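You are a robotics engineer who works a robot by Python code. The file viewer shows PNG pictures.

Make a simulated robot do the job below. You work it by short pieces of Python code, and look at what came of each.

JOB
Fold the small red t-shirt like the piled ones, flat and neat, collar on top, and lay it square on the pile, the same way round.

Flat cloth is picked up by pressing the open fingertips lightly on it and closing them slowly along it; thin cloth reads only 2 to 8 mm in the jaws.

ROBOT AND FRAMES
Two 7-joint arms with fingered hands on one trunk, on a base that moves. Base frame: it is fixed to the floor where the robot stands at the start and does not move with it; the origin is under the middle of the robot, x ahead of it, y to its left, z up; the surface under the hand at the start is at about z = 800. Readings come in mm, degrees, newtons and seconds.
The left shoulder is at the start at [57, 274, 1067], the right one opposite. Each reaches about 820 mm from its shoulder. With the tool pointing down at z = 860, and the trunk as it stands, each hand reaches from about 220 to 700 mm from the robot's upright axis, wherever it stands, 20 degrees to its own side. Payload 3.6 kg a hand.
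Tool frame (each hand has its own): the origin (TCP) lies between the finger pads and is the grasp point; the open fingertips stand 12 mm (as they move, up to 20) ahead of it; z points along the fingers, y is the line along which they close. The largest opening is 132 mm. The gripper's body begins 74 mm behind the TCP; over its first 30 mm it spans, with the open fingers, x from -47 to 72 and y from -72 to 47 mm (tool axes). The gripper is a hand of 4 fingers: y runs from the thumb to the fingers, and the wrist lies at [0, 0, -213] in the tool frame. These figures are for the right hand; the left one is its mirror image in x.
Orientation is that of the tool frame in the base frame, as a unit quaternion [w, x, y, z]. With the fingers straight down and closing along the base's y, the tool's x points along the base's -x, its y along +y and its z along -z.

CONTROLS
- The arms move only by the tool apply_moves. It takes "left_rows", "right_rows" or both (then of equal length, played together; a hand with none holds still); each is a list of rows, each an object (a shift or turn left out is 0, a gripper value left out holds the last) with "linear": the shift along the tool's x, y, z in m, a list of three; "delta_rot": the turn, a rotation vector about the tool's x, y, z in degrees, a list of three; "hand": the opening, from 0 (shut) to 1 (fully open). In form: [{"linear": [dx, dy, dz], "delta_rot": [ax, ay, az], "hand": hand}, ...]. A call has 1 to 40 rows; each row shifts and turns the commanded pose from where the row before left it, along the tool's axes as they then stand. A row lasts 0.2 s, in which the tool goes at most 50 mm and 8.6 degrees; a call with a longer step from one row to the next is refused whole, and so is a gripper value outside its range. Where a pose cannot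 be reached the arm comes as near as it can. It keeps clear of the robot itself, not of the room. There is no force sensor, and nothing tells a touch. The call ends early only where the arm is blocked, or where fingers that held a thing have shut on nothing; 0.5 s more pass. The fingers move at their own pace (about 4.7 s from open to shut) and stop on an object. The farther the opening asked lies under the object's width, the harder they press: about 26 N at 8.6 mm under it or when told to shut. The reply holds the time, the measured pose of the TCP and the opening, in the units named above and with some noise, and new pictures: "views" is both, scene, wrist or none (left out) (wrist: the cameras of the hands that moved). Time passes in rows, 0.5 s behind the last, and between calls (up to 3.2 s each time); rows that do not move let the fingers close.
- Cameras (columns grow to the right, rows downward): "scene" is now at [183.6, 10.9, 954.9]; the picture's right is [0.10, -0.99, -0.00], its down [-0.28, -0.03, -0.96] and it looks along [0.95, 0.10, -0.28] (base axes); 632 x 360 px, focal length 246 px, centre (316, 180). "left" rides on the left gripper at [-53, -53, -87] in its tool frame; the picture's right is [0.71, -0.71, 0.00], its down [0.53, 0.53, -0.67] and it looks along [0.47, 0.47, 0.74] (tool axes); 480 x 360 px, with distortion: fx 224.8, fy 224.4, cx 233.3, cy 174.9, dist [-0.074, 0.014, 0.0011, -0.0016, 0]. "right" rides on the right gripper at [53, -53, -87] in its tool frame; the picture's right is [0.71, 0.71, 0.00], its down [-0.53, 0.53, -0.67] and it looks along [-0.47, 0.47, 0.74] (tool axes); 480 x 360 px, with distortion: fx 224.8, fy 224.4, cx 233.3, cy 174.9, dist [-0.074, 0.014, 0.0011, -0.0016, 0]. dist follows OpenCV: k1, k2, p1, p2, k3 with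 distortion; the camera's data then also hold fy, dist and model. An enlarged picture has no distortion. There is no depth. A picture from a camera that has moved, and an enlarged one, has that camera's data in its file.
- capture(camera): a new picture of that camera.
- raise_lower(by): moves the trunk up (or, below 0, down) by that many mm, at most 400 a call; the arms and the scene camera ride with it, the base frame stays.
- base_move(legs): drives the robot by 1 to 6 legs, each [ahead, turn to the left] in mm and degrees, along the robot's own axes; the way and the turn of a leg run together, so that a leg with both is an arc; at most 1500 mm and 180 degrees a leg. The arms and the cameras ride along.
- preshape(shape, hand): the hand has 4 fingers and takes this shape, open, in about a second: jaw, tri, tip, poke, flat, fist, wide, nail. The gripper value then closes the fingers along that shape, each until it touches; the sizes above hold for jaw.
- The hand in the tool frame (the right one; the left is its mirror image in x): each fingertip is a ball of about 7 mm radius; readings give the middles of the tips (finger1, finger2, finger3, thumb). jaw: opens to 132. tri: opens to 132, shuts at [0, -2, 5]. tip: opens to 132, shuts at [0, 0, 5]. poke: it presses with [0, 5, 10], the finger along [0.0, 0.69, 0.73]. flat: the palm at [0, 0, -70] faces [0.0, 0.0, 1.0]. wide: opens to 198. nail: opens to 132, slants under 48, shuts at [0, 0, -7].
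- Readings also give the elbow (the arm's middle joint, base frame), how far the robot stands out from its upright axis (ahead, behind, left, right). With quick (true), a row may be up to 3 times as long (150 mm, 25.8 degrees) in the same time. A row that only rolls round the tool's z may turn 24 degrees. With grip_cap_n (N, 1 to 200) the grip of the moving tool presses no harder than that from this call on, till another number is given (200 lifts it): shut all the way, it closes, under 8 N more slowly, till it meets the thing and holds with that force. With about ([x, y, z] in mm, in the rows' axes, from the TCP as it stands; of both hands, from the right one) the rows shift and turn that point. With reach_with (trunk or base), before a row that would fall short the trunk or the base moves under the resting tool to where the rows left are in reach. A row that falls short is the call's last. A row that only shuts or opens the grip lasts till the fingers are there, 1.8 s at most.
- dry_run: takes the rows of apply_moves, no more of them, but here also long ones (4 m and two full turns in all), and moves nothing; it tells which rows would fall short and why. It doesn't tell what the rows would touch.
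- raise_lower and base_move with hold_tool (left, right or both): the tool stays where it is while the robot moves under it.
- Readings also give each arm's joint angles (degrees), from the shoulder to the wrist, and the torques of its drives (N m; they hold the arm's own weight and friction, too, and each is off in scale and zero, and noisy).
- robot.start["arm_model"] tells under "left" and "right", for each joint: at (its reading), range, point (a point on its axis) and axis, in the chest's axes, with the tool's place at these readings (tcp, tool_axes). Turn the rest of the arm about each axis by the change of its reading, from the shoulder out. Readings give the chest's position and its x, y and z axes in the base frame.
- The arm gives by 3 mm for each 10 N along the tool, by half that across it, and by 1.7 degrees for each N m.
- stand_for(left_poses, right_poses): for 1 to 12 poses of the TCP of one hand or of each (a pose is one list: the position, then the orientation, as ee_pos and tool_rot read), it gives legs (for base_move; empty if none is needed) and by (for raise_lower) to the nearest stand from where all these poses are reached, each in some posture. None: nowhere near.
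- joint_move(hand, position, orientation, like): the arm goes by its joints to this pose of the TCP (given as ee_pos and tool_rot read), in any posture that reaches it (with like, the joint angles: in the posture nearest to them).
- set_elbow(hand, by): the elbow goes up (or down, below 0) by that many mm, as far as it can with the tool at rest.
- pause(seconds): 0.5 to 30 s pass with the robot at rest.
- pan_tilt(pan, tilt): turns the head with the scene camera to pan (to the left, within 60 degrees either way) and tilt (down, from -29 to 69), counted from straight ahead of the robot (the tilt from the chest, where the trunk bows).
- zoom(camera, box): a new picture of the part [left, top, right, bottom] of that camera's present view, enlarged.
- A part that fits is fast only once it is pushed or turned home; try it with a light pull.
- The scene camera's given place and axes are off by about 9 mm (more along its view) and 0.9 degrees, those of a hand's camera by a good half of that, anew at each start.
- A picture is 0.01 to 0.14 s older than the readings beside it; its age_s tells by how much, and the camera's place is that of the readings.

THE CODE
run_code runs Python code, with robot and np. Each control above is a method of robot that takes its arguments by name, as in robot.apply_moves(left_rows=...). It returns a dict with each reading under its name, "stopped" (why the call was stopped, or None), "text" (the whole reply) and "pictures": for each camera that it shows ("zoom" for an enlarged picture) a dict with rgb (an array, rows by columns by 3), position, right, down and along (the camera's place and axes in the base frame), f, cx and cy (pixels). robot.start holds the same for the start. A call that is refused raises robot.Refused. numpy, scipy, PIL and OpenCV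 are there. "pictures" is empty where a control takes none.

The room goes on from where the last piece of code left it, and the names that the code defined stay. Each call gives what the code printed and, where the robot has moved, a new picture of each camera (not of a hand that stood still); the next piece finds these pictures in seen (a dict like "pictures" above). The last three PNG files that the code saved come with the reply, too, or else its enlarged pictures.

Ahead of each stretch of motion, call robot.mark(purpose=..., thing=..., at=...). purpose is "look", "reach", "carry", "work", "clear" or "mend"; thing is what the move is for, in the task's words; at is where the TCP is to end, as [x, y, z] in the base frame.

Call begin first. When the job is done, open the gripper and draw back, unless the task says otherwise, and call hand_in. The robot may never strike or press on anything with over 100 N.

Request:
begin()

```text
The code runs in /workdir/runs/start0.
time: 0.0
left_ee_pos: [404.4, 100.0, 1063.0]
left_tool_rot: [-0.002, -0.003, 1.0, -0.001]
left_gripper_width: 131.9
left_shape: jaw
left_fingertips: [[-73.6, 0.2, 5.0], [0.5, 72.7, 5.1], [73.1, 0.3, 5.5], [-0.1, -73.2, 5.0]]
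left_joint angles: [119.7, 49.8, -75.5, 97.1, -58.6, 97.0, -14.1]
left_joint torques: [13.11, 3.15, 3.35, -3.38, -0.21, -0.02, 0.05]
left_elbow: [309.1, 368.9, 1228.0]
right_ee_pos: [413.7, -266.2, 1120.8]
right_tool_rot: [0.001, -0.002, 1.0, 0.0]
right_gripper_width: 131.9
right_shape: jaw
right_fingertips: [[71.6, -0.3, 4.8], [-0.8, 71.9, 5.6], [-71.6, 0.1, 4.5], [-0.2, -72.9, 4.4]]
right_joint angles: [138.9, 72.8, -102.4, 96.2, -49.9, 98.9, 137.6]
right_joint torques: [8.72, -1.58, 3.54, -2.17, -0.07, 0.06, -0.03]
right_elbow: [205.9, -459.8, 1271.9]
trunk travel left (down, up): [-318.0, 358.0]
robot x, y, heading: [-0.2, 2.1, 0.1]
stands out: [500.0, 250.0, 430.0, 530.0]
chest position: [18.3, 0.1, 1040.4]
chest axes: [[0.9965, 0.0, -0.0836], [0.0, 1.0, 0.0], [0.0836, 0.0, 0.9965]]
head pan, tilt: [5.9, 16.3]
at 0 s; pictures: scene, right, left
```

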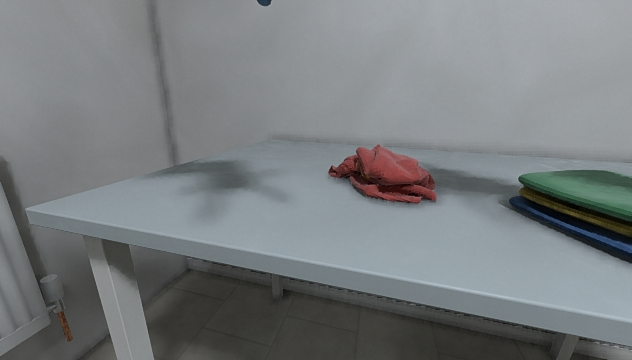

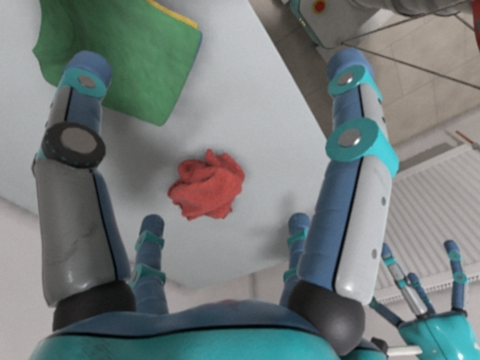

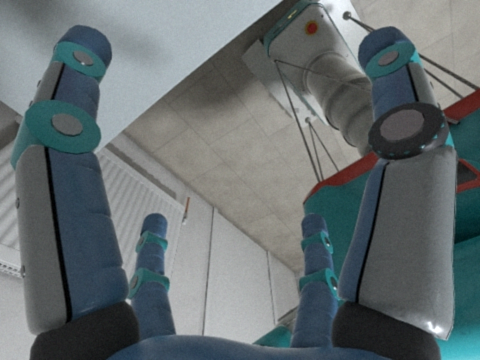

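```python
import numpy as np, json
s=robot.start
print(s.keys())
for k,v in s['pictures'].items():
    print(k,{a:(b if a!='rgb' else b.shape) for a,b in v.items()})
print(json.dumps(s['arm_model'],default=str))
print([m for m in dir(robot) if not m.startswith('_')])
r=robot.zoom(camera='scene',box=[300,120,460,220])
r=robot.zoom(camera='right',box=[20,0,260,180])
r=robot.zoom(camera='right',box=[150,135,270,225])
```

```text
dict_keys(['stopped', 'text', 'time', 'left_ee_pos', 'left_tool_rot', 'left_gripper_width', 'left_shape', 'left_fingertips', 'left_joint angles', 'left_joint torques', 'left_elbow', 'right_ee_pos', 'right_tool_rot', 'right_gripper_width', 'right_shape', 'right_fingertips', 'right_joint angles', 'right_joint torques', 'right_elbow', 'trunk travel left (down, up)', 'robot x, y, heading', 'stands out', 'chest position', 'chest axes', 'head pan, tilt', 'pictures', 'arm_model'])
scene {'position': array([183.6,  10.9, 954.9]), 'right': array([ 1.034e-01, -9.946e-01, -1.000e-04]), 'down': array([-0.2796, -0.029 , -0.9597]), 'along': array([ 0.9545,  0.0993, -0.2811]), 'f': 245.6, 'cx': 316.0, 'cy': 180.0, 'age_s': 0.101, 'rgb': (360, 632, 3)}
right {'position': array([ 359.7, -319.6, 1207.7]), 'right': array([-0.7093,  0.7049, -0.0015]), 'down': array([0.523 , 0.5276, 0.6695]), 'along': array([ 0.4727,  0.4741, -0.7428]), 'f': 224.8, 'cx': 233.3, 'cy': 174.9, 'fy': 224.4, 'dist': array([-0.074 ,  0.014 ,  0.0011, -0.0016,  0.    ]), 'model': 'radial', 'age_s': 0.135, 'rgb': (360, 480, 3)}
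left {'position': array([ 458.5,   47.5, 1150.7]), 'right': array([-0.7035, -0.7107,  0.0039]), 'down': array([-0.5265,  0.5248,  0.6689]), 'along': array([-0.4775,  0.4685, -0.7434]), 'f': 224.8, 'cx': 233.3, 'cy': 174.9, 'fy': 224.4, 'dist': array([-0.074 ,  0.014 ,  0.0011, -0.0016,  0.    ]), 'model': 'radial', 'age_s': 0.113, 'rgb': (360, 480, 3)}
{"left": {"at": [119.71, 49.84, -75.55, 97.15, -58.58, 96.97, -14.13], "range": [[-66.0, 170.0], [-23.0, 147.0], [-147.0, 147.0], [2.0, 144.0], [-164.0, 164.0], [-115.0, 115.0], [-172.0, 172.0]], "point": [[18.9, 214.6, 1.4], [36.4, 273.7, 30.2], [104.8, 310.5, 82.5], [274.0, 369.3, 210.7], [318.1, 288.7, 240.8], [364.4, 100.5, 268.8], [368.9, 100.4, 213.9]], "axis": [[0.0003, -0.9553, -0.2955], [-0.4963, -0.2567, 0.8293], [-0.7308, -0.3922, -0.5587], [0.5976, 0.028, -0.8013], [-0.2365, 0.9611, -0.1427], [0.9653, 0.2491, 0.078], [-0.081, 0.0018, 0.9967]], "slides": [false, false, false, false, false, false, false], "tcp": [381.7, 100.1, 56.6], "tool_axes": [[-0.9967, -0.0051, -0.081], [-0.005, 1.0, -0.0022], [0.081, -0.0018, -0.9967]]}, "right": {"at": [138.86, 72.83, -102.41, 96.17, -49.91, 98.86, 137.6], "range": [[-66.0, 170.0], [-23.0, 147.0], [-147.0, 147.0], [2.0, 144.0], [-164.0, 164.0], [-115.0, 115.0], [-172.0, 172.0]], "point": [[18.9, -214.6, 1.4], [32.1, -272.2, 35.1], [66.8, -334.2, 96.0], [168.0, -459.7, 246.3], [240.6, -409.4, 285.5], [367.5, -266.1, 326.8], [372.3, -266.1, 272.0]], "axis": [[-0.0003, -0.9553, 0.2955], [0.7537, -0.1944, -0.6279], [0.3707, -0.6631, 0.6503], [-0.6194, 0.3452, 0.7051], [0.6481, 0.7317, 0.2112], [-0.7378, 0.672, -0.0639], [0.0866, 0.0004, -0.9962]], "slides": [false, false, false, false, false, false, false], "tcp": [386.0, -266.0, 114.7], "tool_axes": [[-0.9962, -0.0032, -0.0866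], [-0.0032, 1.0, 0.0001], [0.0866, 0.0004, -0.9962]]}}
['Refused', 'start']
at 0 s; pictures: 002_zoom.png, 003_zoom.png, 004_zoom.png
```

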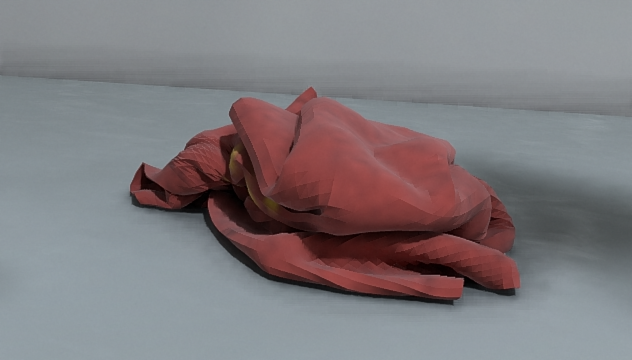

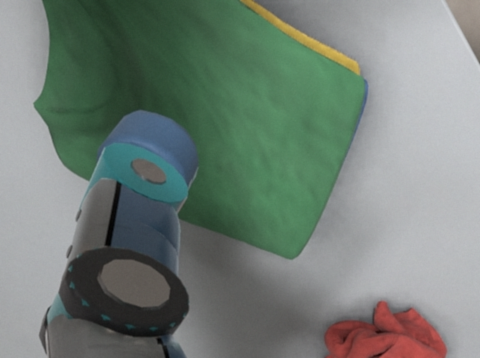

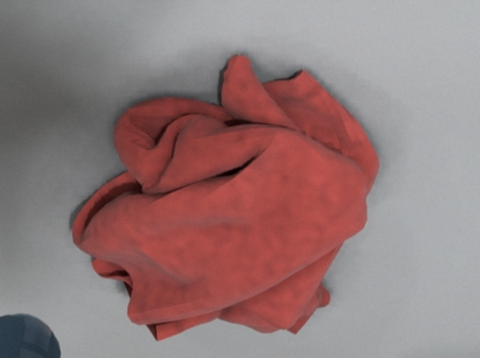

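```python
import cv2
from PIL import Image
from scipy.spatial.transform import Rotation as Rot
def save(img,name):
    Image.fromarray(np.asarray(img).astype(np.uint8)).save(name)
def ray(c,u,v):
    if 'dist' in c and c.get('dist') is not None and np.any(np.asarray(c['dist'])!=0):
        K=np.array([[c['f'],0,c['cx']],[0,c.get('fy',c['f']),c['cy']],[0,0,1.]])
        p=cv2.undistortPoints(np.array([[[u,v]]],float),K,np.asarray(c['dist'],float))[0,0]
        x,y=p
    else:
        x=(u-c['cx'])/c['f']; y=(v-c['cy'])/c.get('fy',c['f'])
    d=np.asarray(c['along'])+x*np.asarray(c['right'])+y*np.asarray(c['down'])
    return d/np.linalg.norm(d)
def onz(c,u,v,z=800):
    d=ray(c,u,v); p=np.asarray(c['position'])
    return p+d*(z-p[2])/d[2]
def proj(c,P):
    P=np.asarray(P,float); q=P-np.asarray(c['position'])
    X=q@np.asarray(c['right']);Y=q@np.asarray(c['down']);Z=q@np.asarray(c['along'])
    x=X/Z;y=Y/Z
    if 'dist' in c and c.get('dist') is not None:
        k1,k2,p1,p2,k3=c['dist']; r2=x*x+y*y
        f=1+k1*r2+k2*r2**2+k3*r2**3
        x,y=x*f+2*p1*x*y+p2*(r2+2*x*x), y*f+p1*(r2+2*y*y)+2*p2*x*y
    u=c['f']*x+c['cx']; v=c.get('fy',c['f'])*y+c['cy']
    u=np.where(Z>1,u,-1e4); v=np.where(Z>1,v,-1e4)
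    return np.stack([u,v],-1)
def tri(obs):
    A=np.zeros((3,3));b=np.zeros(3)
    for c,u,v in obs:
        d=ray(c,u,v);M=np.eye(3)-np.outer(d,d);A+=M;b+=M@np.asarray(c['position'])
    P=np.linalg.solve(A,b)
    return P,[float(np.linalg.norm((np.eye(3)-np.outer(ray(c,u,v),ray(c,u,v)))@(P-c['position']))) for c,u,v in obs]
def ortho(c,xr=(300,900),yr=(-700,400),z=800,s=1.0,grid=50):
    # top view: up = +x, left = +y
    xs=np.arange(xr[1],xr[0],-1/s); ys=np.arange(yr[1],yr[0],-1/s)
    X,Y=np.meshgrid(xs,ys,indexing='ij')
    uv=proj(c,np.stack([X,Y,np.full_like(X,z)],-1)).astype(np.float32)
    im=cv2.remap(np.ascontiguousarray(c['rgb']),uv[...,0],uv[...,1],cv2.INTER_CUBIC)
    if grid: im=drawgrid(im,xr,yr,s,grid)
    return im
def drawgrid(im,xr,yr,s,grid=50):
    im=im.copy(); ov=im.copy()
    for x in range(int(np.ceil(xr[0]/grid)*grid),int(xr[1])+1,grid):
        r=int(round((xr[1]-x)*s)); cv2.line(ov,(0,r),(im.shape[1],r),(255,255,255),1)
    for y in range(int(np.ceil(yr[0]/grid)*grid),int(yr[1])+1,grid):
        cc=int(round((yr[1]-y)*s)); cv2.line(ov,(cc,0),(cc,im.shape[0]),(255,255,255),1)
    im=cv2.addWeighted(im,0.8,ov,0.2,0)
    for x in range(int(np.ceil(xr[0]/grid)*grid),int(xr[1])+1,grid):
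        r=int(round((xr[1]-x)*s)); cv2.putText(im,str(x),(2,r-2),cv2.FONT_HERSHEY_SIMPLEX,0.38,(255,255,0),1)
    for y in range(int(np.ceil(yr[0]/grid)*grid),int(yr[1])+1,grid):
        cc=int(round((yr[1]-y)*s)); cv2.putText(im,str(y),(cc+2,10),cv2.FONT_HERSHEY_SIMPLEX,0.38,(0,255,255),1)
    return im
S0=robot.start['pictures']
robot.mark(purpose='look',thing='red t-shirt and pile',at=[413,-266,1370])
r=robot.raise_lower(by=250)
print(r['text'])
r=robot.pan_tilt(pan=-22,tilt=42)
print(r['text'])
S1=r['pictures']['scene']
save(ortho(S1,(200,1000),(-900,500),800,0.8),'o.png')
```

```text
time: 3.6
left_ee_pos: [405.0, 100.6, 1312.0]
left_tool_rot: [-0.003, -0.002, 1.0, -0.001]
left_gripper_width: 131.9
left_shape: jaw
left_fingertips: [[-73.6, 0.2, 5.0], [0.5, 72.7, 5.1], [73.1, 0.3, 5.5], [-0.1, -73.2, 5.0]]
left_joint angles: [104.5, 43.6, -60.8, 92.9, -67.6, 107.2, -12.4]
left_joint torques: [14.72, 3.2, 3.77, -2.41, -0.11, 0.03, 0.13]
left_elbow: [319.0, 360.0, 1432.0]
right_ee_pos: [414.2, -266.1, 1370.1]
right_tool_rot: [0.003, 0.001, 1.0, 0.0]
right_gripper_width: 131.9
right_shape: jaw
right_fingertips: [[71.6, -0.3, 4.8], [-0.8, 71.9, 5.6], [-71.6, 0.1, 4.5], [-0.2, -72.9, 4.4]]
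right_joint angles: [115.0, 69.4, -76.1, 92.4, -59.0, 108.5, 143.0]
right_joint torques: [10.5, 1.13, 3.82, -1.7, 0.03, 0.16, -0.07]
right_elbow: [229.9, -465.1, 1477.9]
trunk travel left (down, up): [-568.0, 108.0]
robot x, y, heading: [-0.2, 2.1, 0.1]
stands out: [500.0, 250.0, 430.0, 530.0]
chest position: [1.9, -0.0, 1290.1]
chest axes: [[1.0, 0.0, -0.0041], [0.0, 1.0, 0.0], [0.0041, 0.0, 1.0]]
head pan, tilt: [5.9, 16.3]
time: 5.0
left_ee_pos: [404.6, 100.5, 1312.9]
left_tool_rot: [-0.003, -0.002, 1.0, -0.001]
left_gripper_width: 131.9
left_shape: jaw
left_fingertips: [[-73.6, 0.2, 5.0], [0.5, 72.7, 5.1], [73.1, 0.3, 5.5], [-0.1, -73.2, 5.0]]
left_joint angles: [104.6, 43.6, -60.8, 92.8, -67.6, 107.2, -12.4]
left_joint torques: [14.4, 3.62, 3.83, -2.32, -0.14, -0.04, 0.13]
left_elbow: [318.0, 360.1, 1432.0]
right_ee_pos: [413.8, -266.0, 1370.6]
right_tool_rot: [0.003, 0.001, 1.0, 0.0]
right_gripper_width: 131.9
right_shape: jaw
right_fingertips: [[71.6, -0.3, 4.8], [-0.8, 71.9, 5.6], [-71.6, 0.1, 4.5], [-0.2, -72.9, 4.4]]
right_joint angles: [115.1, 69.4, -76.1, 92.4, -58.9, 108.5, 142.9]
right_joint torques: [9.92, 1.74, 3.9, -1.43, -0.05, 0.05, -0.04]
right_elbow: [229.9, -465.1, 1477.9]
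trunk travel left (down, up): [-568.0, 108.0]
robot x, y, heading: [-0.2, 2.1, 0.1]
stands out: [500.0, 250.0, 430.0, 530.0]
chest position: [1.6, -0.0, 1290.2]
chest axes: [[1.0, 0.0, -0.0038], [0.0, 1.0, 0.0], [0.0038, 0.0, 1.0]]
head pan, tilt: [-22.0, 42.1]
at 5 s; pictures: scene, right, left, o.png
```

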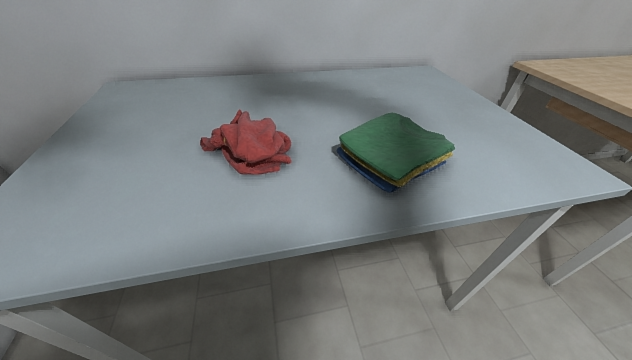

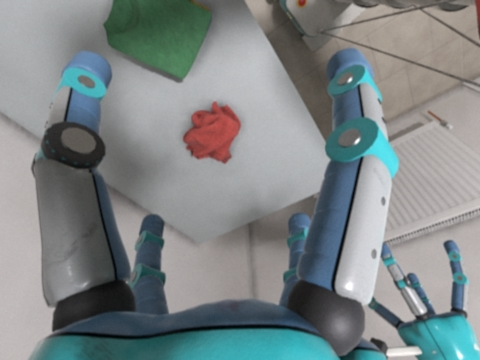

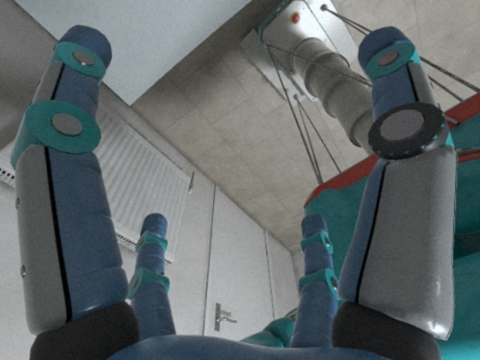

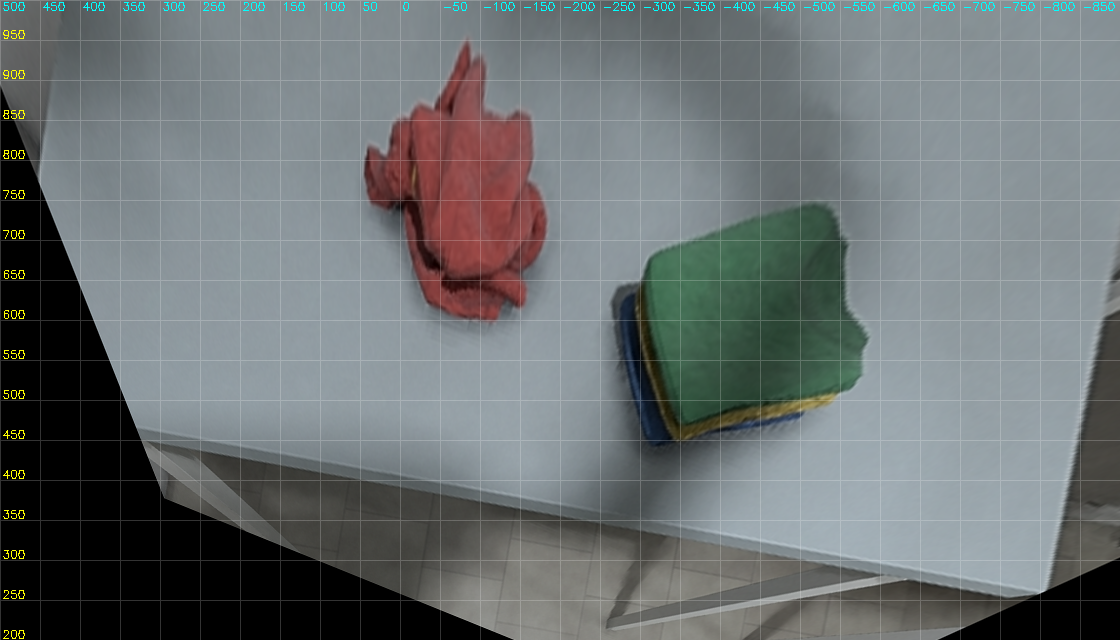

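```python
R1=seen['right']; L1=seen['left']
z1=robot.zoom(camera='scene',box=[315,105,475,195])['pictures']['zoom']
z2=robot.zoom(camera='scene',box=[180,100,320,180])['pictures']['zoom']
z3=robot.zoom(camera='right',box=[90,0,230,105])['pictures']['zoom']
print({a:b for a,b in S1.items() if a!='rgb'})
print({a:b for a,b in z1.items() if a!='rgb'})
```

```text
{'position': array([ 162.4,  -34.9, 1164.4]), 'right': array([-3.753e-01, -9.269e-01,  3.000e-04]), 'down': array([-0.6216,  0.2515, -0.7419]), 'along': array([ 0.6875, -0.2786, -0.6706]), 'f': 245.6, 'cx': 316.0, 'cy': 180.0, 'age_s': 0.113}
{'position': array([ 162.4,  -34.9, 1164.4]), 'right': array([-3.753e-01, -9.269e-01,  3.000e-04]), 'down': array([-0.6216,  0.2515, -0.7419]), 'along': array([ 0.6875, -0.2786, -0.6706]), 'f': 970.1, 'cx': 3.9, 'cy': 298.5, 'age_s': 0.113}
at 5 s; pictures: 008_zoom.png, 009_zoom.png, 010_zoom.png
```

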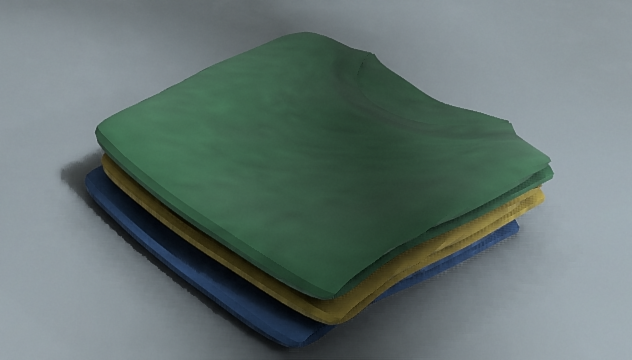

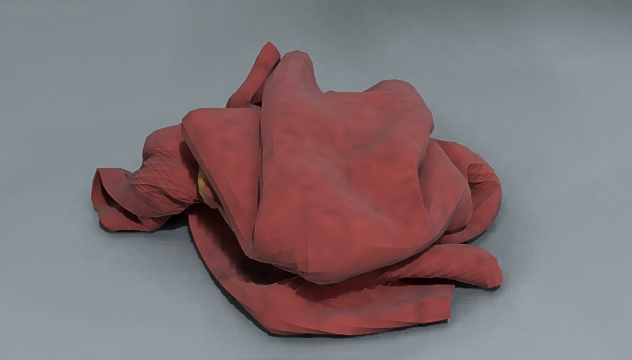

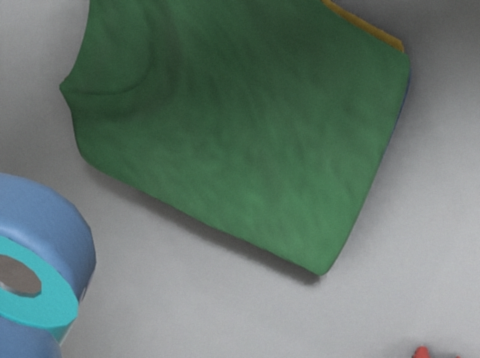

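```python
import time
print('table', [onz(S1,*p).round() for p in [(108,81),(430,65),(631,190),(0,301),(0,186),(300,253)]])
print('table S0',[onz(S0['scene'],*p).round() for p in [(27,209),(270,139),(631,320)]])
print('table R0',onz(S0['right'],185,290).round(),'R1',onz(R1,198,243).round())
print('far-left corner',tri([(S1,108,81),(R1,198,243),(S0['scene'],270,139)]))
# pile corners
print('far fold corner',tri([(z1,97,131),(z3,322,274)]))
print('near fold corner',tri([(z1,330,298),(z3,410,58)]))
print('far neck',tri([(z1,375,53),(z3,60,88)]))
for z in (840,850):
    print(z,[onz(z1,*p,z).round() for p in [(97,131),(330,298),(550,160),(510,122),(375,53),(308,32)]])
print('blue',[onz(z1,*p,805).round() for p in [(85,182),(292,347),(520,228)]])
save(np.hstack([ortho(S0['right'],(400,900),(-600,100),845,1.0),ortho(z1,(400,900),(-600,-200),845,1.0)]),'o.png')
```

```text
table [array([1393.,  362.,  800.]), array([1070., -967.,  800.]), array([ 256., -793.,  800.]), array([466., 330., 800.]), array([773., 452., 800.]), array([378., -94., 800.])]
table S0 [array([498., 508., 800.]), array([1442.,  383.,  800.]), array([ 357., -212.,  800.])]
table R0 [1297.  300.  800.] R1 [1278.  318.  800.]
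far-left corner (array([1260.49194146,  318.37412429,  824.47274982]), [14.385645270173752, 17.08886216432944, 10.768923431693219])
far fold corner (array([ 599.6958903 , -272.19368082,  851.46644113]), [0.4228290251154455, 0.42282902511534304])
near fold corner (array([ 434.12655672, -317.89415723,  842.04587389]), [1.8004292022289794, 1.8004292022290596])
far neck (array([ 625.35149748, -488.99638847,  848.56143054]), [4.274921603757751, 4.274921603758])
840 [array([ 616., -281.,  840.]), array([ 434., -321.,  840.]), array([ 487., -515.,  840.]), array([ 529., -524.,  840.]), array([ 634., -503.,  840.]), array([ 677., -479.,  840.])]
850 [array([ 602., -273.,  850.]), array([ 426., -312.,  850.]), array([ 477., -501.,  850.]), array([ 518., -509.,  850.]), array([ 619., -489.,  850.]), array([ 661., -465.,  850.])]
blue [array([ 614., -274.,  805.]), array([ 439., -310.,  805.]), array([ 473., -495.,  805.])]
at 5 s; pictures: o.png
```

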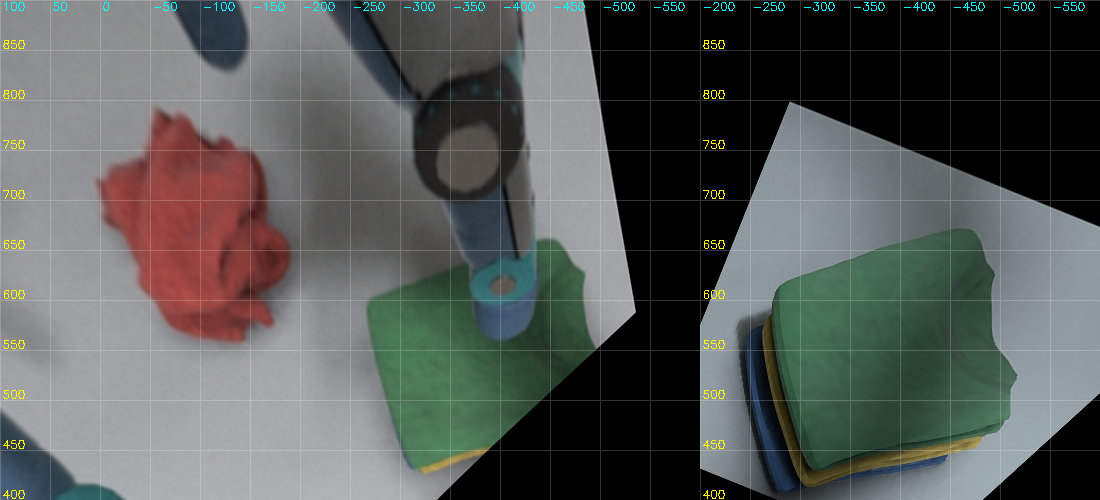

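```python
zb=robot.zoom(camera='left',box=[220,0,480,195])['pictures']['zoom']
im=zb['rgb'].copy()
im0=cv2.resize(S0['left']['rgb'],None,fx=2,fy=2,interpolation=cv2.INTER_CUBIC)
im1=cv2.resize(L1['rgb'],None,fx=2,fy=2,interpolation=cv2.INTER_CUBIC)
for c,im in ((S0['left'],im0),(L1,im1)):
    for z,col in ((0,(255,255,0)),(250,(0,255,0)),(780,(255,0,255))):
        for R in ((250,) if z<700 else (100,200)):
            P=np.array([[R*np.cos(a),R*np.sin(a),z] for a in np.linspace(0,2*np.pi,60)])
            for u,v in proj(c,P):
                cv2.circle(im,(int(u*2),int(v*2)),1,col,-1)
save(np.hstack([im0[:,400:],im1[:,400:]]),'o.png')
```

```text
at 5 s; pictures: o.png
```

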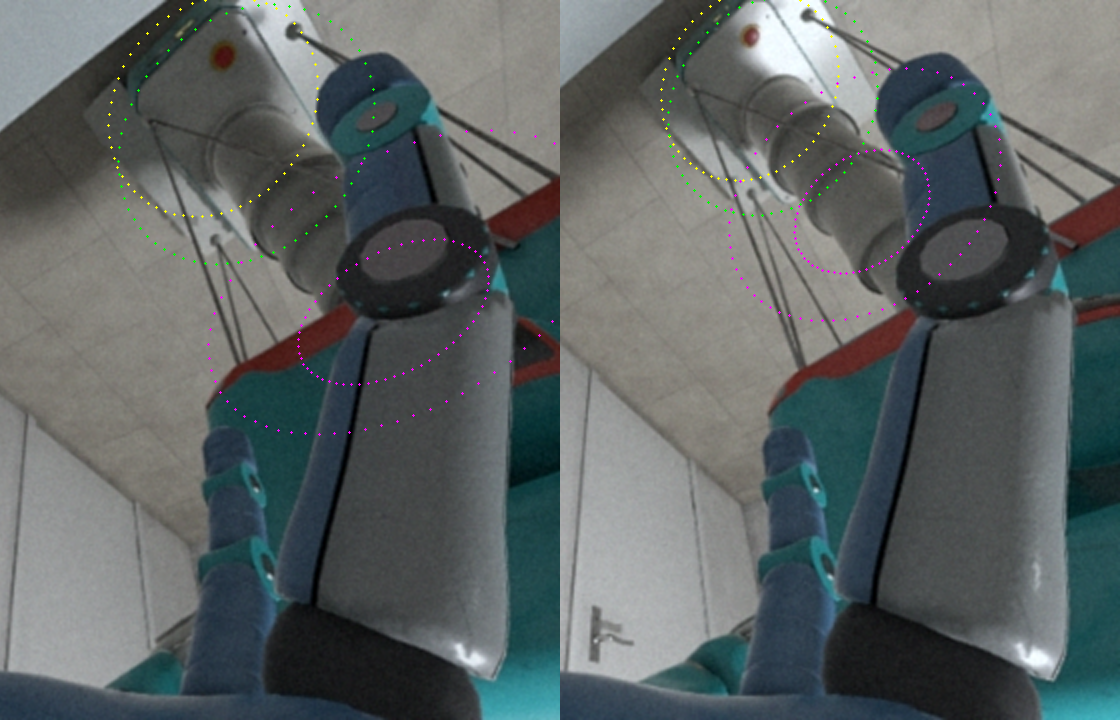

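```python
c0=S0['left']
print('anchor LF',tri([(c0,276,61),(L1,267.5,45)]))
print('anchor L',tri([(c0,308.5,120),(L1,296,96.5)]))
print('anchor R',tri([(c0,347,16),(L1,324,7.5)]))
print('estop',tri([(c0,312,28),(L1,295.5,17.5)]))
for z in (250,300,350,400): print(z,onz(c0,276,61,z).round(),onz(c0,308.5,120,z).round(),onz(c0,347,16,z).round(),onz(c0,312,28,z).round(),onz(c0,320,3,z).round())
print('chest corner',[onz(c0,305,203,z).round() for z in (750,800,850,900)])
print('strut at chest edge',[onz(c0,319,182,z).round() for z in (700,750,800,850,900)])
print('chest edge',[onz(c0,478,89,z).round() for z in (750,800,850,900)])
print('L1 strut',[onz(L1,318,183,z).round() for z in (780,900,1000)])
```

```text
anchor LF (array([187.68148641,  92.23862985, 284.68252009]), [0.5620610332392814, 0.5620610332392824])
anchor L (array([-113.24361084,  142.08484632,  264.02962216]), [0.13858247087404404, 0.13858247087399778])
anchor R (array([ 123.90249796, -177.85559329,  244.08161232]), [1.2317437883106808, 1.23174378831067])
estop (array([188.30555361, -61.97511124, 285.93359799]), [0.6498951737301595, 0.6498951737301388])
250 [177.  95. 250.] [-122.  143.  250.] [ 125. -175.  250.] [177. -66. 250.] [ 221. -127.  250.]
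300 [193.  92. 300.] [-90. 138. 300.] [ 144. -163.  300.] [192. -60. 300.] [ 234. -117.  300.]
350 [208.  89. 350.] [-58. 133. 350.] [ 162. -151.  350.] [208. -53. 350.] [ 248. -107.  350.]
400 [224.  87. 400.] [-26. 127. 400.] [ 181. -138.  400.] [224. -47. 400.] [261. -98. 400.]
chest corner [array([-11., 234., 750.]), array([ 48., 211., 800.]), array([106., 187., 850.]), array([165., 164., 900.])]
strut at chest edge [array([-21., 179., 700.]), array([ 33., 165., 750.]), array([ 86., 150., 800.]), array([139., 135., 850.]), array([192., 121., 900.])]
chest edge [array([  28., -189.,  750.]), array([  82., -160.,  800.]), array([ 135., -130.,  850.]), array([ 189., -100.,  900.])]
L1 strut [array([-206.,  237.,  780.]), array([-77., 200., 900.]), array([  30.,  170., 1000.])]
at 5 s; pictures: none, as the robot has not moved
```

```python
TH=np.radians(-10.6)
nT=np.array([np.cos(TH),np.sin(TH),0]); lT=np.array([-np.sin(TH),np.cos(TH),0])
goal=154*nT+150*lT
print(goal)
d=goal[:2]-np.array([-0.2,2.1]); a=np.degrees(np.arctan2(d[1],d[0]))
robot.mark(purpose='reach',thing='red t-shirt',at=[680,-80,1300])
r=robot.base_move(legs=[[0,a-0.1],[float(np.linalg.norm(d)),0],[0,-10.6-a]])
print(r['text'])
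last=r
S2=r['pictures']['scene']
```

```text
[178.96474636 119.11179438   0.        ]
time: 10.4
left_ee_pos: [599.4, 159.8, 1313.6]
left_tool_rot: [-0.003, 0.09, 0.996, -0.001]
left_gripper_width: 131.9
left_shape: jaw
left_fingertips: [[-73.6, 0.2, 5.0], [0.5, 72.7, 5.1], [73.1, 0.3, 5.5], [-0.1, -73.2, 5.0]]
left_joint angles: [104.7, 43.4, -60.8, 92.7, -67.6, 107.2, -12.4]
left_joint torques: [13.75, 4.04, 3.71, -1.92, -0.17, -0.03, 0.1]
left_elbow: [562.0, 430.1, 1432.0]
right_ee_pos: [541.8, -202.3, 1370.6]
right_tool_rot: [0.002, 0.093, 0.996, -0.001]
right_gripper_width: 131.9
right_shape: jaw
right_fingertips: [[71.6, -0.3, 4.8], [-0.8, 71.9, 5.6], [-71.6, 0.1, 4.5], [-0.2, -72.9, 4.4]]
right_joint angles: [115.0, 69.4, -76.0, 92.3, -59.0, 108.7, 142.8]
right_joint torques: [10.35, 1.21, 3.71, -1.61, -0.11, 0.07, -0.06]
right_elbow: [325.0, -364.1, 1478.0]
trunk travel left (down, up): [-567.0, 108.0]
robot x, y, heading: [185.3, 135.3, -10.5]
stands out: [500.0, 260.0, 430.0, 530.0]
chest position: [185.3, 135.2, 1290.1]
chest axes: [[0.9832, -0.1823, -0.0035], [0.1823, 0.9832, -0.0003], [0.0035, -0.0003, 1.0]]
head pan, tilt: [-22.1, 42.1]
at 10 s; pictures: scene, right, left
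```

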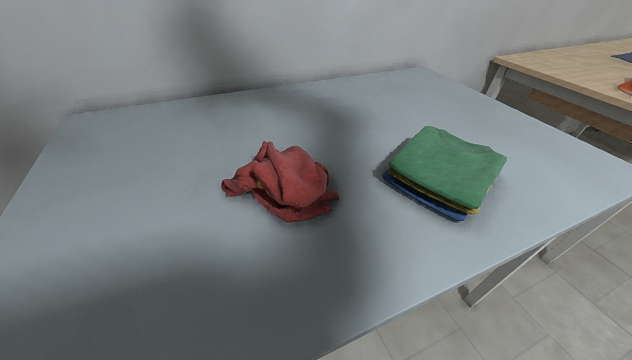

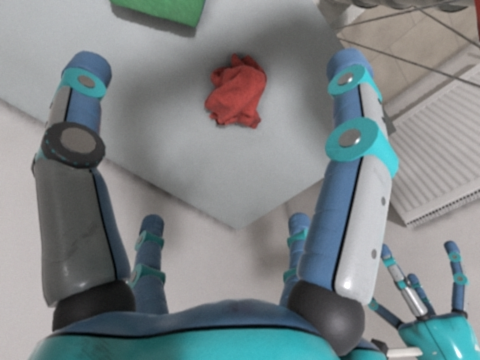

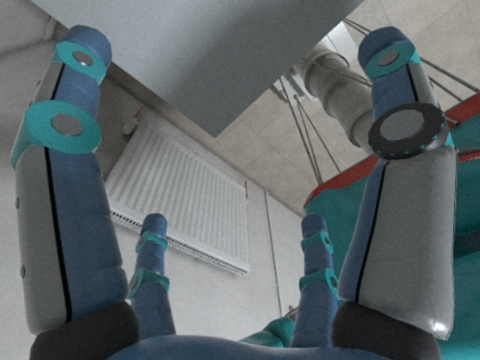

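```python
R2=seen['right']; L2=seen['left']
def Z(cam,box):
    return robot.zoom(camera=cam,box=[int(round(b)) for b in box])['pictures']['zoom']
def up(c,k=2):
    return cv2.resize(c['rgb'],None,fx=k,fy=k,interpolation=cv2.INTER_CUBIC)
def enh(im,g=0.75):
    im=im.astype(np.float32); hi=np.percentile(im,99.5); 
    return (np.clip(im/hi,0,1)**g*255).astype(np.uint8)
za=Z('scene',[205,135,360,225])
zb=Z('right',[180,48,290,132])
zc=Z('scene',[365,120,545,225])
save(enh(up(za)),'a.png');save(enh(up(zb)),'b.png');save(enh(up(zc)),'c.png')
```

```text
at 10 s; pictures: a.png, b.png, c.png
```

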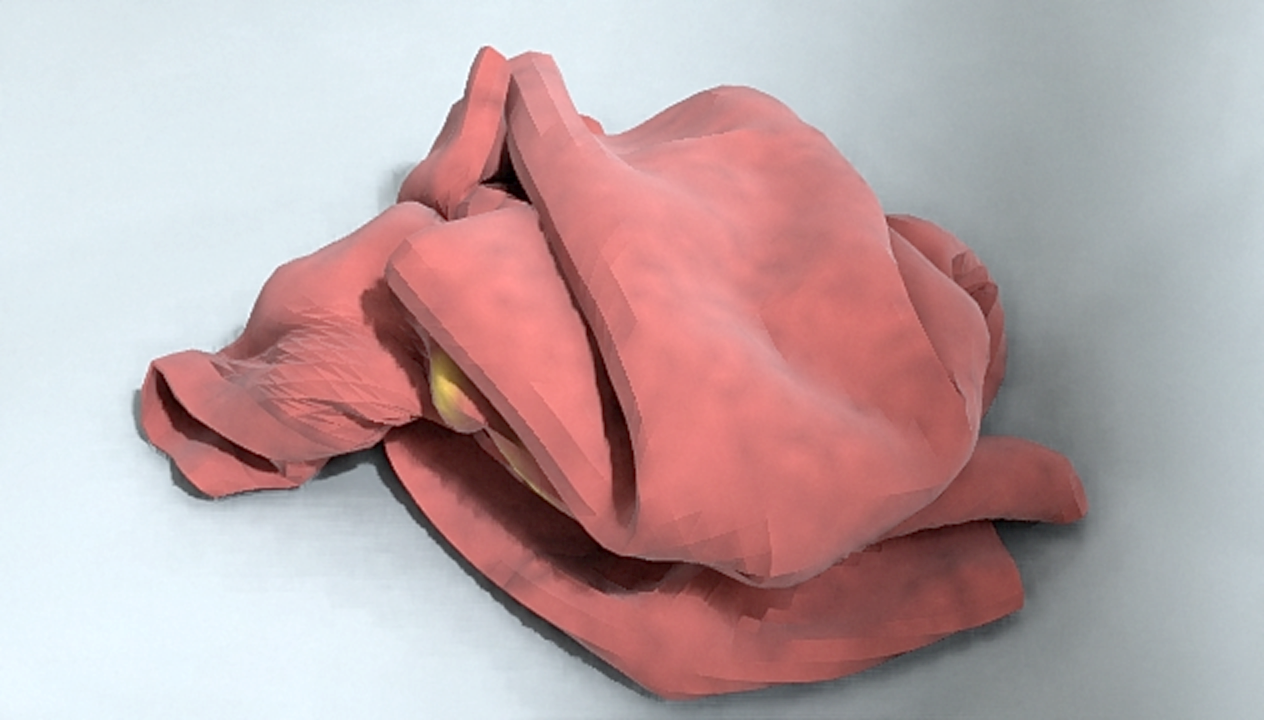

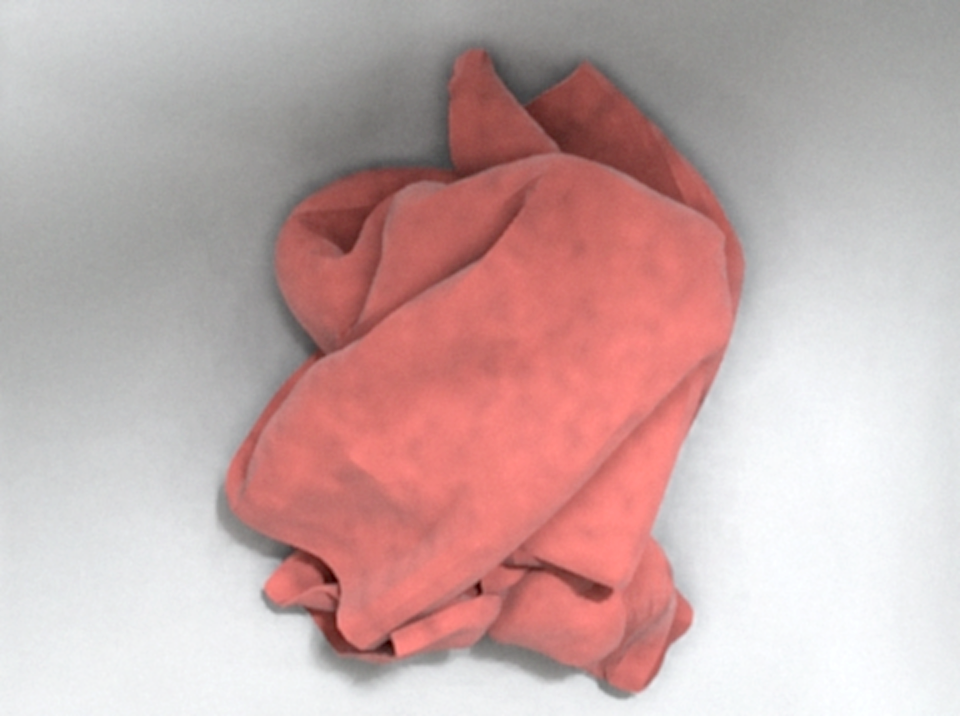

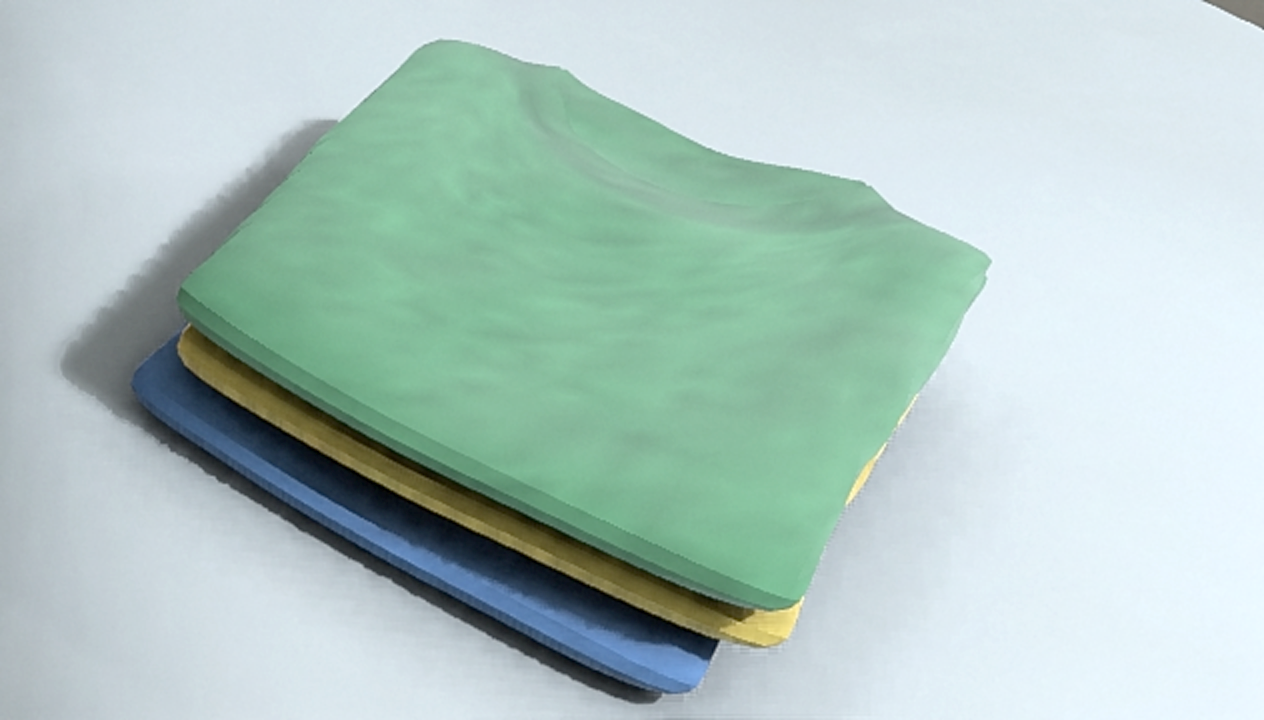

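```python
WO=np.array([185.3,135.3,0]); WA=np.radians(-10.5)
RW=Rot.from_euler('z',WA).as_matrix()
def toW(p): return (np.asarray(p,float)-WO)@RW
def toB(p): return np.asarray(p,float)@RW.T+WO
def camW(c):
    if c.get('W'): return c
    d=dict(c); d['position']=toW(c['position'])
    for k in ('right','down','along'): d[k]=np.asarray(c[k])@RW
    d['W']=True
    return d
def q2R(q): return Rot.from_quat([q[1],q[2],q[3],q[0]]).as_matrix()
def R2q(R):
    q=Rot.from_matrix(R).as_quat(); return [float(q[3]),float(q[0]),float(q[1]),float(q[2])]
def poseW(r,h): return toW(r[h+'_ee_pos']), RW.T@q2R(r[h+'_tool_rot'])
A=camW(za);B=camW(zb);C=camW(z2)
def T2(a,b,k=2): 
    P,e=tri([(A,a[0]/k,a[1]/k),(B,b[0]/k,b[1]/k)]); return P.round(),np.round(e,1)
print('cuff top',T2((155,360),(637,690)))
print('cuff low',T2((213,497),(691,615)))
print('collar spike',T2((488,47),(393,640)))
print('top peak',T2((535,53),(362,645)))
print('fold corner',T2((388,268),(620,592)))
print('hem c1',T2((1022,603),(586,62)))
print('hem c2',T2((1084,510),(472,50)))
print('table edge',[toW(onz(S2,*p)).round() for p in [(330,353),(480,272),(631,198)]])
print([toW(onz(R2,*p)).round() for p in [(322,10),(238,229)]],toW(onz(L2,216,137)).round())
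Cc=camW(zc)
for z in (845,): print([onz(Cc,u/2,v/2,z).round() for u,v in [(180,290),(800,600),(990,262),(867,183),(565,68),(437,40)]])
save(np.hstack([ortho(B,(380,720),(-280,80),825,2.0),]),'o.png')
```

```text
cuff top (array([579.,  -4., 821.]), array([6.8, 6.8]))
cuff low (array([547.,  -7., 801.]), array([4.1, 4.1]))
collar spike (array([ 610., -106.,  873.]), array([6.8, 6.8]))
top peak (array([ 619., -115.,  866.]), array([1.5, 1.5]))
fold corner (array([541., -61., 864.]), array([4.1, 4.1]))
hem c1 (array([ 443., -183.,  797.]), array([1.5, 1.5]))
hem c2 (array([ 467., -212.,  795.]), array([1.3, 1.3]))
table edge [array([230., -82., 800.]), array([ 239., -344.,  800.]), array([ 241., -764.,  800.])]
[array([ 240., -135.,  800.]), array([1023.,  373.,  800.])] [222. 352. 800.]
[array([ 482., -332.,  845.]), array([ 317., -403.,  845.]), array([ 399., -576.,  845.]), array([ 445., -578.,  845.]), array([ 540., -539.,  845.]), array([ 574., -509.,  845.])]
at 10 s; pictures: o.png
```

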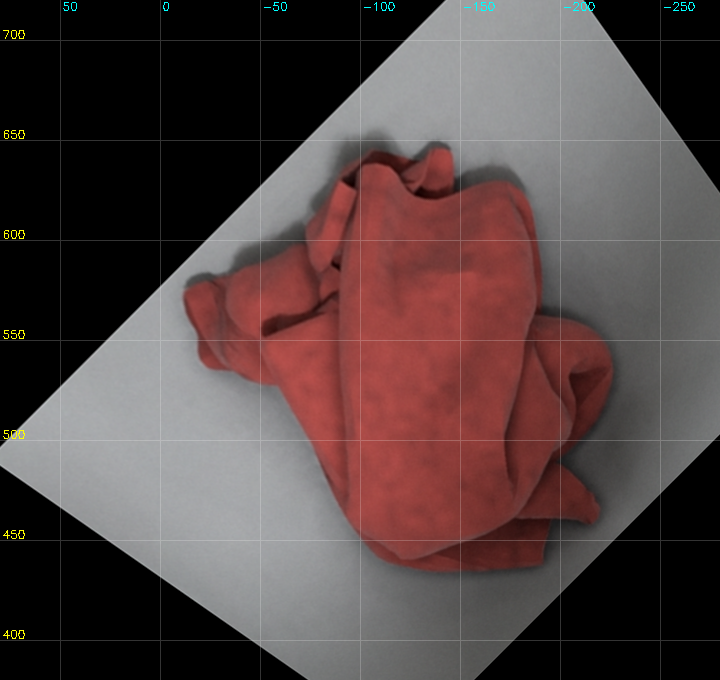

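```python
from scipy.interpolate import PchipInterpolator, CubicSpline
from scipy.spatial.transform import Slerp, RotationSpline
from scipy.optimize import least_squares
def ori(yaw,tilt=0,tdir=0):
    # yaw: heading (deg, W) of tool y (thumb->finger); fingers lean by tilt toward heading tdir
    a=np.radians(yaw); y=np.array([np.cos(a),np.sin(a),0]); z=np.array([0,0,-1.]); x=np.cross(y,z)
    R=np.stack([x,y,z],1)
    t=np.radians(tdir); ax=np.cross(z,[np.cos(t),np.sin(t),0])
    return Rot.from_rotvec(ax*np.radians(tilt)).as_matrix()@R
def ori_zy(z,y):
    z=np.asarray(z,float);z=z/np.linalg.norm(z);y=np.asarray(y,float);y=y-z*(y@z);y/=np.linalg.norm(y)
    return np.stack([np.cross(y,z),y,z],1)
CMD={}
def sync(r,hands=('left','right')):
    for h in hands: CMD[h]=poseW(r,h)
sync(last)
def rows_from(h,P,Rs,G=None,start=None):
    p,R=start if start is not None else CMD[h]; rows=[]
    for i in range(len(P)):
        row={'linear':[float(v) for v in R.T@(P[i]-p)/1000],'delta_rot':[float(v) for v in np.degrees(Rot.from_matrix(R.T@Rs[i]).as_rotvec())]}
        if G is not None and G[i] is not None: row['hand']=float(np.clip(G[i],0,1))
        rows.append(row); p,R=P[i],Rs[i]
    return rows
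def path(h,wps,start=None):
    # wps: list of (n_rows, pos or None, R or None, opening_mm or None); smooth through the points
    p,R=start if start is not None else CMD[h]
    t=[0];Ps=[np.array(p,float)];Rs=[R];G=[]
    for w in wps:
        n,pp,RR=w[:3]; g=w[3] if len(w)>3 else None
        t.append(t[-1]+n);Ps.append(Ps[-1] if pp is None else np.array(pp,float));Rs.append(Rs[-1] if RR is None else RR)
        G+= [None if g is None else g/132.]+[None]*(n-1)
    tt=np.arange(1,t[-1]+1)
    P=PchipInterpolator(t,np.array(Ps),axis=0)(tt)
    Rr=Slerp(t,Rot.from_matrix(np.array(Rs)))(tt).as_matrix()
    return P,Rr,G
def show(r,hands=('left','right')):
    print('t',r['time'],'stopped',r['stopped'])
    for h in hands:
        p,R=poseW(r,h)
        print(h,'p',p.round(1),'err',(p-CMD[h][0]).round(1),'z',R[:,2].round(2),'y',R[:,1].round(2),'w',r[h+'_gripper_width'],'q',np.round(r[h+'_joint angles']).tolist(),'elb',toW(r[h+'_elbow']).round())
    print('chest',toW(r['chest position']).round())
def go(left=None,right=None,dry=False,hands=None,**kw):
    global last
    args={};ends={}
    for h,w in (('left',left),('right',right)):
        if w is None: continue
        P,Rs,G=w if isinstance(w,tuple) else path(h,w)
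        rows=rows_from(h,P,Rs,G); args[h+'_rows']=rows; ends[h]=(P[-1],Rs[-1])
        ml=max(np.linalg.norm(x['linear']) for x in rows)*1000; mr=max(np.linalg.norm(x['delta_rot']) for x in rows)
        print(h,len(rows),'rows, max step %.1f mm %.1f deg'%(ml,mr))
    if dry:
        r=robot.dry_run(**args); print(r['text']); return r
    r=robot.apply_moves(**args,**kw); last=r
    for h in ends: CMD[h]=ends[h]
    show(r,hands or list(ends))
    if r['stopped']: print(r['text'][:600]); sync(r,list(ends))
    return r
def mark(purpose,thing,pW): robot.mark(purpose=purpose,thing=thing,at=[float(v) for v in toB(pW).round()])
# arm model
AM=robot.start['arm_model']
def fk(h,q):
    m=AM[h]; R=np.eye(3); t=np.zeros(3); pts=[]
    for i in range(7):
        a=np.array(m['axis'][i]);a=a/np.linalg.norm(a);p=np.array(m['point'][i])
        pts.append(R@p+t)
        Ri=Rot.from_rotvec(a*np.radians(q[i]-m['at'][i])).as_matrix()
        t=t+R@(p-Ri@p); R=R@Ri
    return R@np.array(m['tcp'])+t, R@np.array(m['tool_axes']).T, np.array(pts)
def chestW(r): return toW(r['chest position']), RW.T@np.array(r['chest axes']).T
for h in ('left','right'):
    cp,cR=chestW(last); p,R,pts=fk(h,last[h+'_joint angles']); print(h,(cR@p+cp).round(),CMD[h][0].round(),np.degrees(Rot.from_matrix((cR@R).T@CMD[h][1]).magnitude()))
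def ik(h,p,R,q0,chest):
    cp,cR=chest; lo,hi=np.array(AM[h]['range']).T
    def f(q):
        pp,RR,_=fk(h,q); return np.r_[cR@pp+cp-p,300*Rot.from_matrix((cR@RR).T@R).as_rotvec(),0.02*(q-q0)]
    s=least_squares(f,np.clip(q0,lo+3.1,hi-3.1),bounds=(lo+3,hi-3))
    return s.x,np.linalg.norm(s.fun[:6])
for cz in (1290,1200,1120):
    ch=(np.array([5,0,cz]),np.eye(3))
    for tilt in (0,15,30):
        q,e=ik('left',np.array([572,-45,815.]),ori(0,tilt,-30),np.array(last['left_joint angles']),ch); print(cz,tilt,q.round(),round(e,1))
```

```text
left [ 402.   99. 1315.] [ 403.  100. 1314.] 0.11735033046518059
right [ 411. -267. 1373.] [ 412. -267. 1371.] 0.20698658914997875
1290 0 [  71.  -13.  -91.   11.  -89.   58. -142.] 64.5
1290 15 [  69.  -13.  -90.   11.  -94.   46. -140.] 26.1
1290 30 [  67.   -6. -100.   27. -105.   30. -119.] 0.1
1200 0 [  80.  -12.  -89.   11.  -84.   68. -142.] 37.0
1200 15 [  77.   -5.  -87.   27.  -95.   56. -131.] 0.1
1200 30 [  79.    8. -100.   56. -113.   39.  -99.] 0.0
1120 0 [  88.  -10.  -86.   11.  -81.   76. -143.] 21.0
1120 15 [  85.    6.  -85.   46.  -96.   63. -122.] 0.0
1120 30 [  85.   15.  -94.   68. -112.   47.  -98.] 0.0
at 10 s; pictures: none, as the robot has not moved
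```

```python
mark('reach','red t-shirt sleeve',[572,-45,815])
r=robot.preshape(shape='tip',hand='left')
print(r['left_fingertips'],r['left_gripper_width'],r['time'])
r=robot.preshape(shape='tip',hand='right')
print(r['right_fingertips'],r['right_gripper_width'],r['time'])
r=robot.raise_lower(by=-110); last=r; sync(r); show(r); print(r['chest axes'],r['stands out'])
```

```text
[[-94.3, 0.4, -8.1], [0.5, 72.7, 5.1], [93.9, -0.2, -8.1], [-0.1, -73.2, 5.0]] 131.9 11.3
[[95.5, -0.2, -8.8], [-0.8, 71.9, 5.6], [-95.1, 0.0, -8.7], [-0.2, -72.9, 4.4]] 131.9 12.2
t 14.1 stopped None
left p [ 402.4   98.8 1204.4] err [0. 0. 0.] z [-0.01 -0.   -1.  ] y [-0.  1. -0.] w 131.8 q [102.0, 42.0, -55.0, 93.0, -70.0, 111.0, -10.0] elb [ 329.  354. 1305.]
right p [ 411.5 -267.2 1261.2] err [0. 0. 0.] z [ 0.01 -0.   -1.  ] y [ 0.  1. -0.] w 131.8 q [108.0, 68.0, -63.0, 93.0, -63.0, 115.0, 147.0] elb [ 248. -467. 1342.]
chest [ 3.000e+00 -1.000e+00  1.179e+03]
[[0.983, -0.1824, -0.0197], [0.1824, 0.9832, 0.0], [0.0193, -0.0035, 0.9998]] [520.0, 260.0, 420.0, 530.0]
at 14 s; pictures: scene, right, left
```

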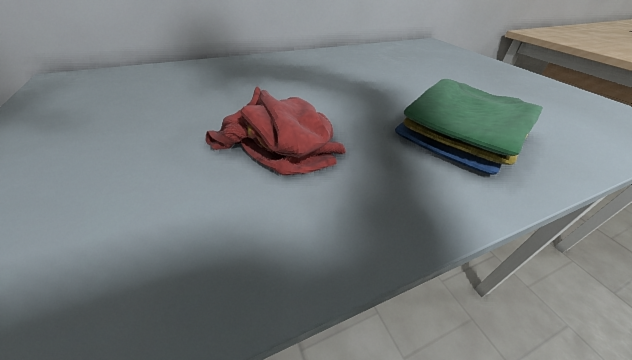

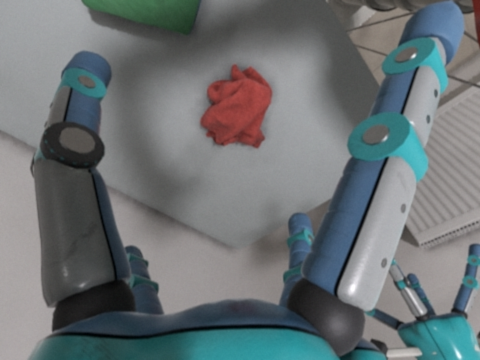

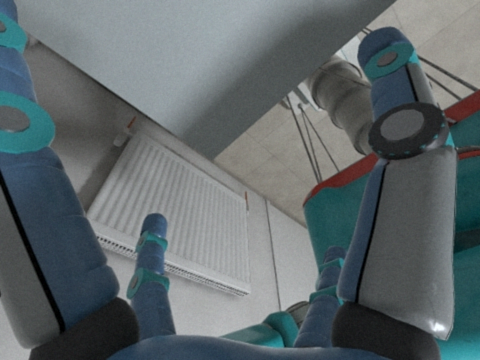

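```python
S3=camW(seen['scene']);R3=camW(seen['right'])
r=robot.preshape(shape='jaw',hand='left')
Rg=ori(195,20,-25)
pg=np.array([578,-38,822.]); ppre=pg-Rg[:,2]*100
w=[(16,ppre,Rg,56)]
r=go(left=w,dry=True)
if 'short' not in r['text'] or True:
    pass
print(r.keys())
```

```text
left 16 rows, max step 21.6 mm 6.6 deg
every row is in reach
left fingertips at the last pose, as now bent (base frame): [[716.0, 83.0, 896.0], [650.0, 5.0, 892.0], [724.0, -59.0, 928.0], [790.0, 20.0, 931.0]]
dict_keys(['stopped', 'text', 'every row is in reach', 'left fingertips at the last pose, as now bent (base frame)', 'pictures'])
at 15 s; pictures: scene
```

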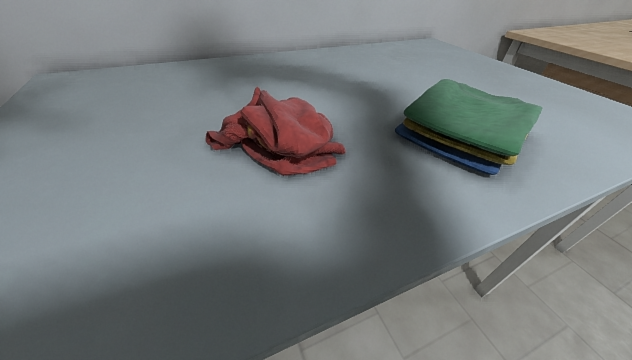

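```python
r=go(left=w,views='both')
print(r['left_fingertips'])
L4=camW(r['pictures']['left']);S4=camW(r['pictures']['scene'])
zs=camW(Z('scene',[170,40,370,190]))
save(enh(up(L4)),'a.png');save(enh(up(zs)),'b.png')
```

```text
left 16 rows, max step 21.6 mm 6.6 deg
t 19.4 stopped None
left p [547.  -23.1 916.1] err [-0.   0.4  0.1] z [ 0.31 -0.14 -0.94] y [-0.92 -0.28 -0.27] w 56.8 q [86.0, 19.0, -82.0, 72.0, -107.0, 66.0, 90.0] elb [ 355.  263. 1171.]
chest [ 4.00e+00 -1.00e+00  1.18e+03]
[[-34.9, 0.4, 4.6], [-0.7, 34.7, 5.0], [35.3, 0.3, 4.7], [0.3, -35.3, 5.6]]
at 19 s; pictures: scene, left, a.png, b.png
```

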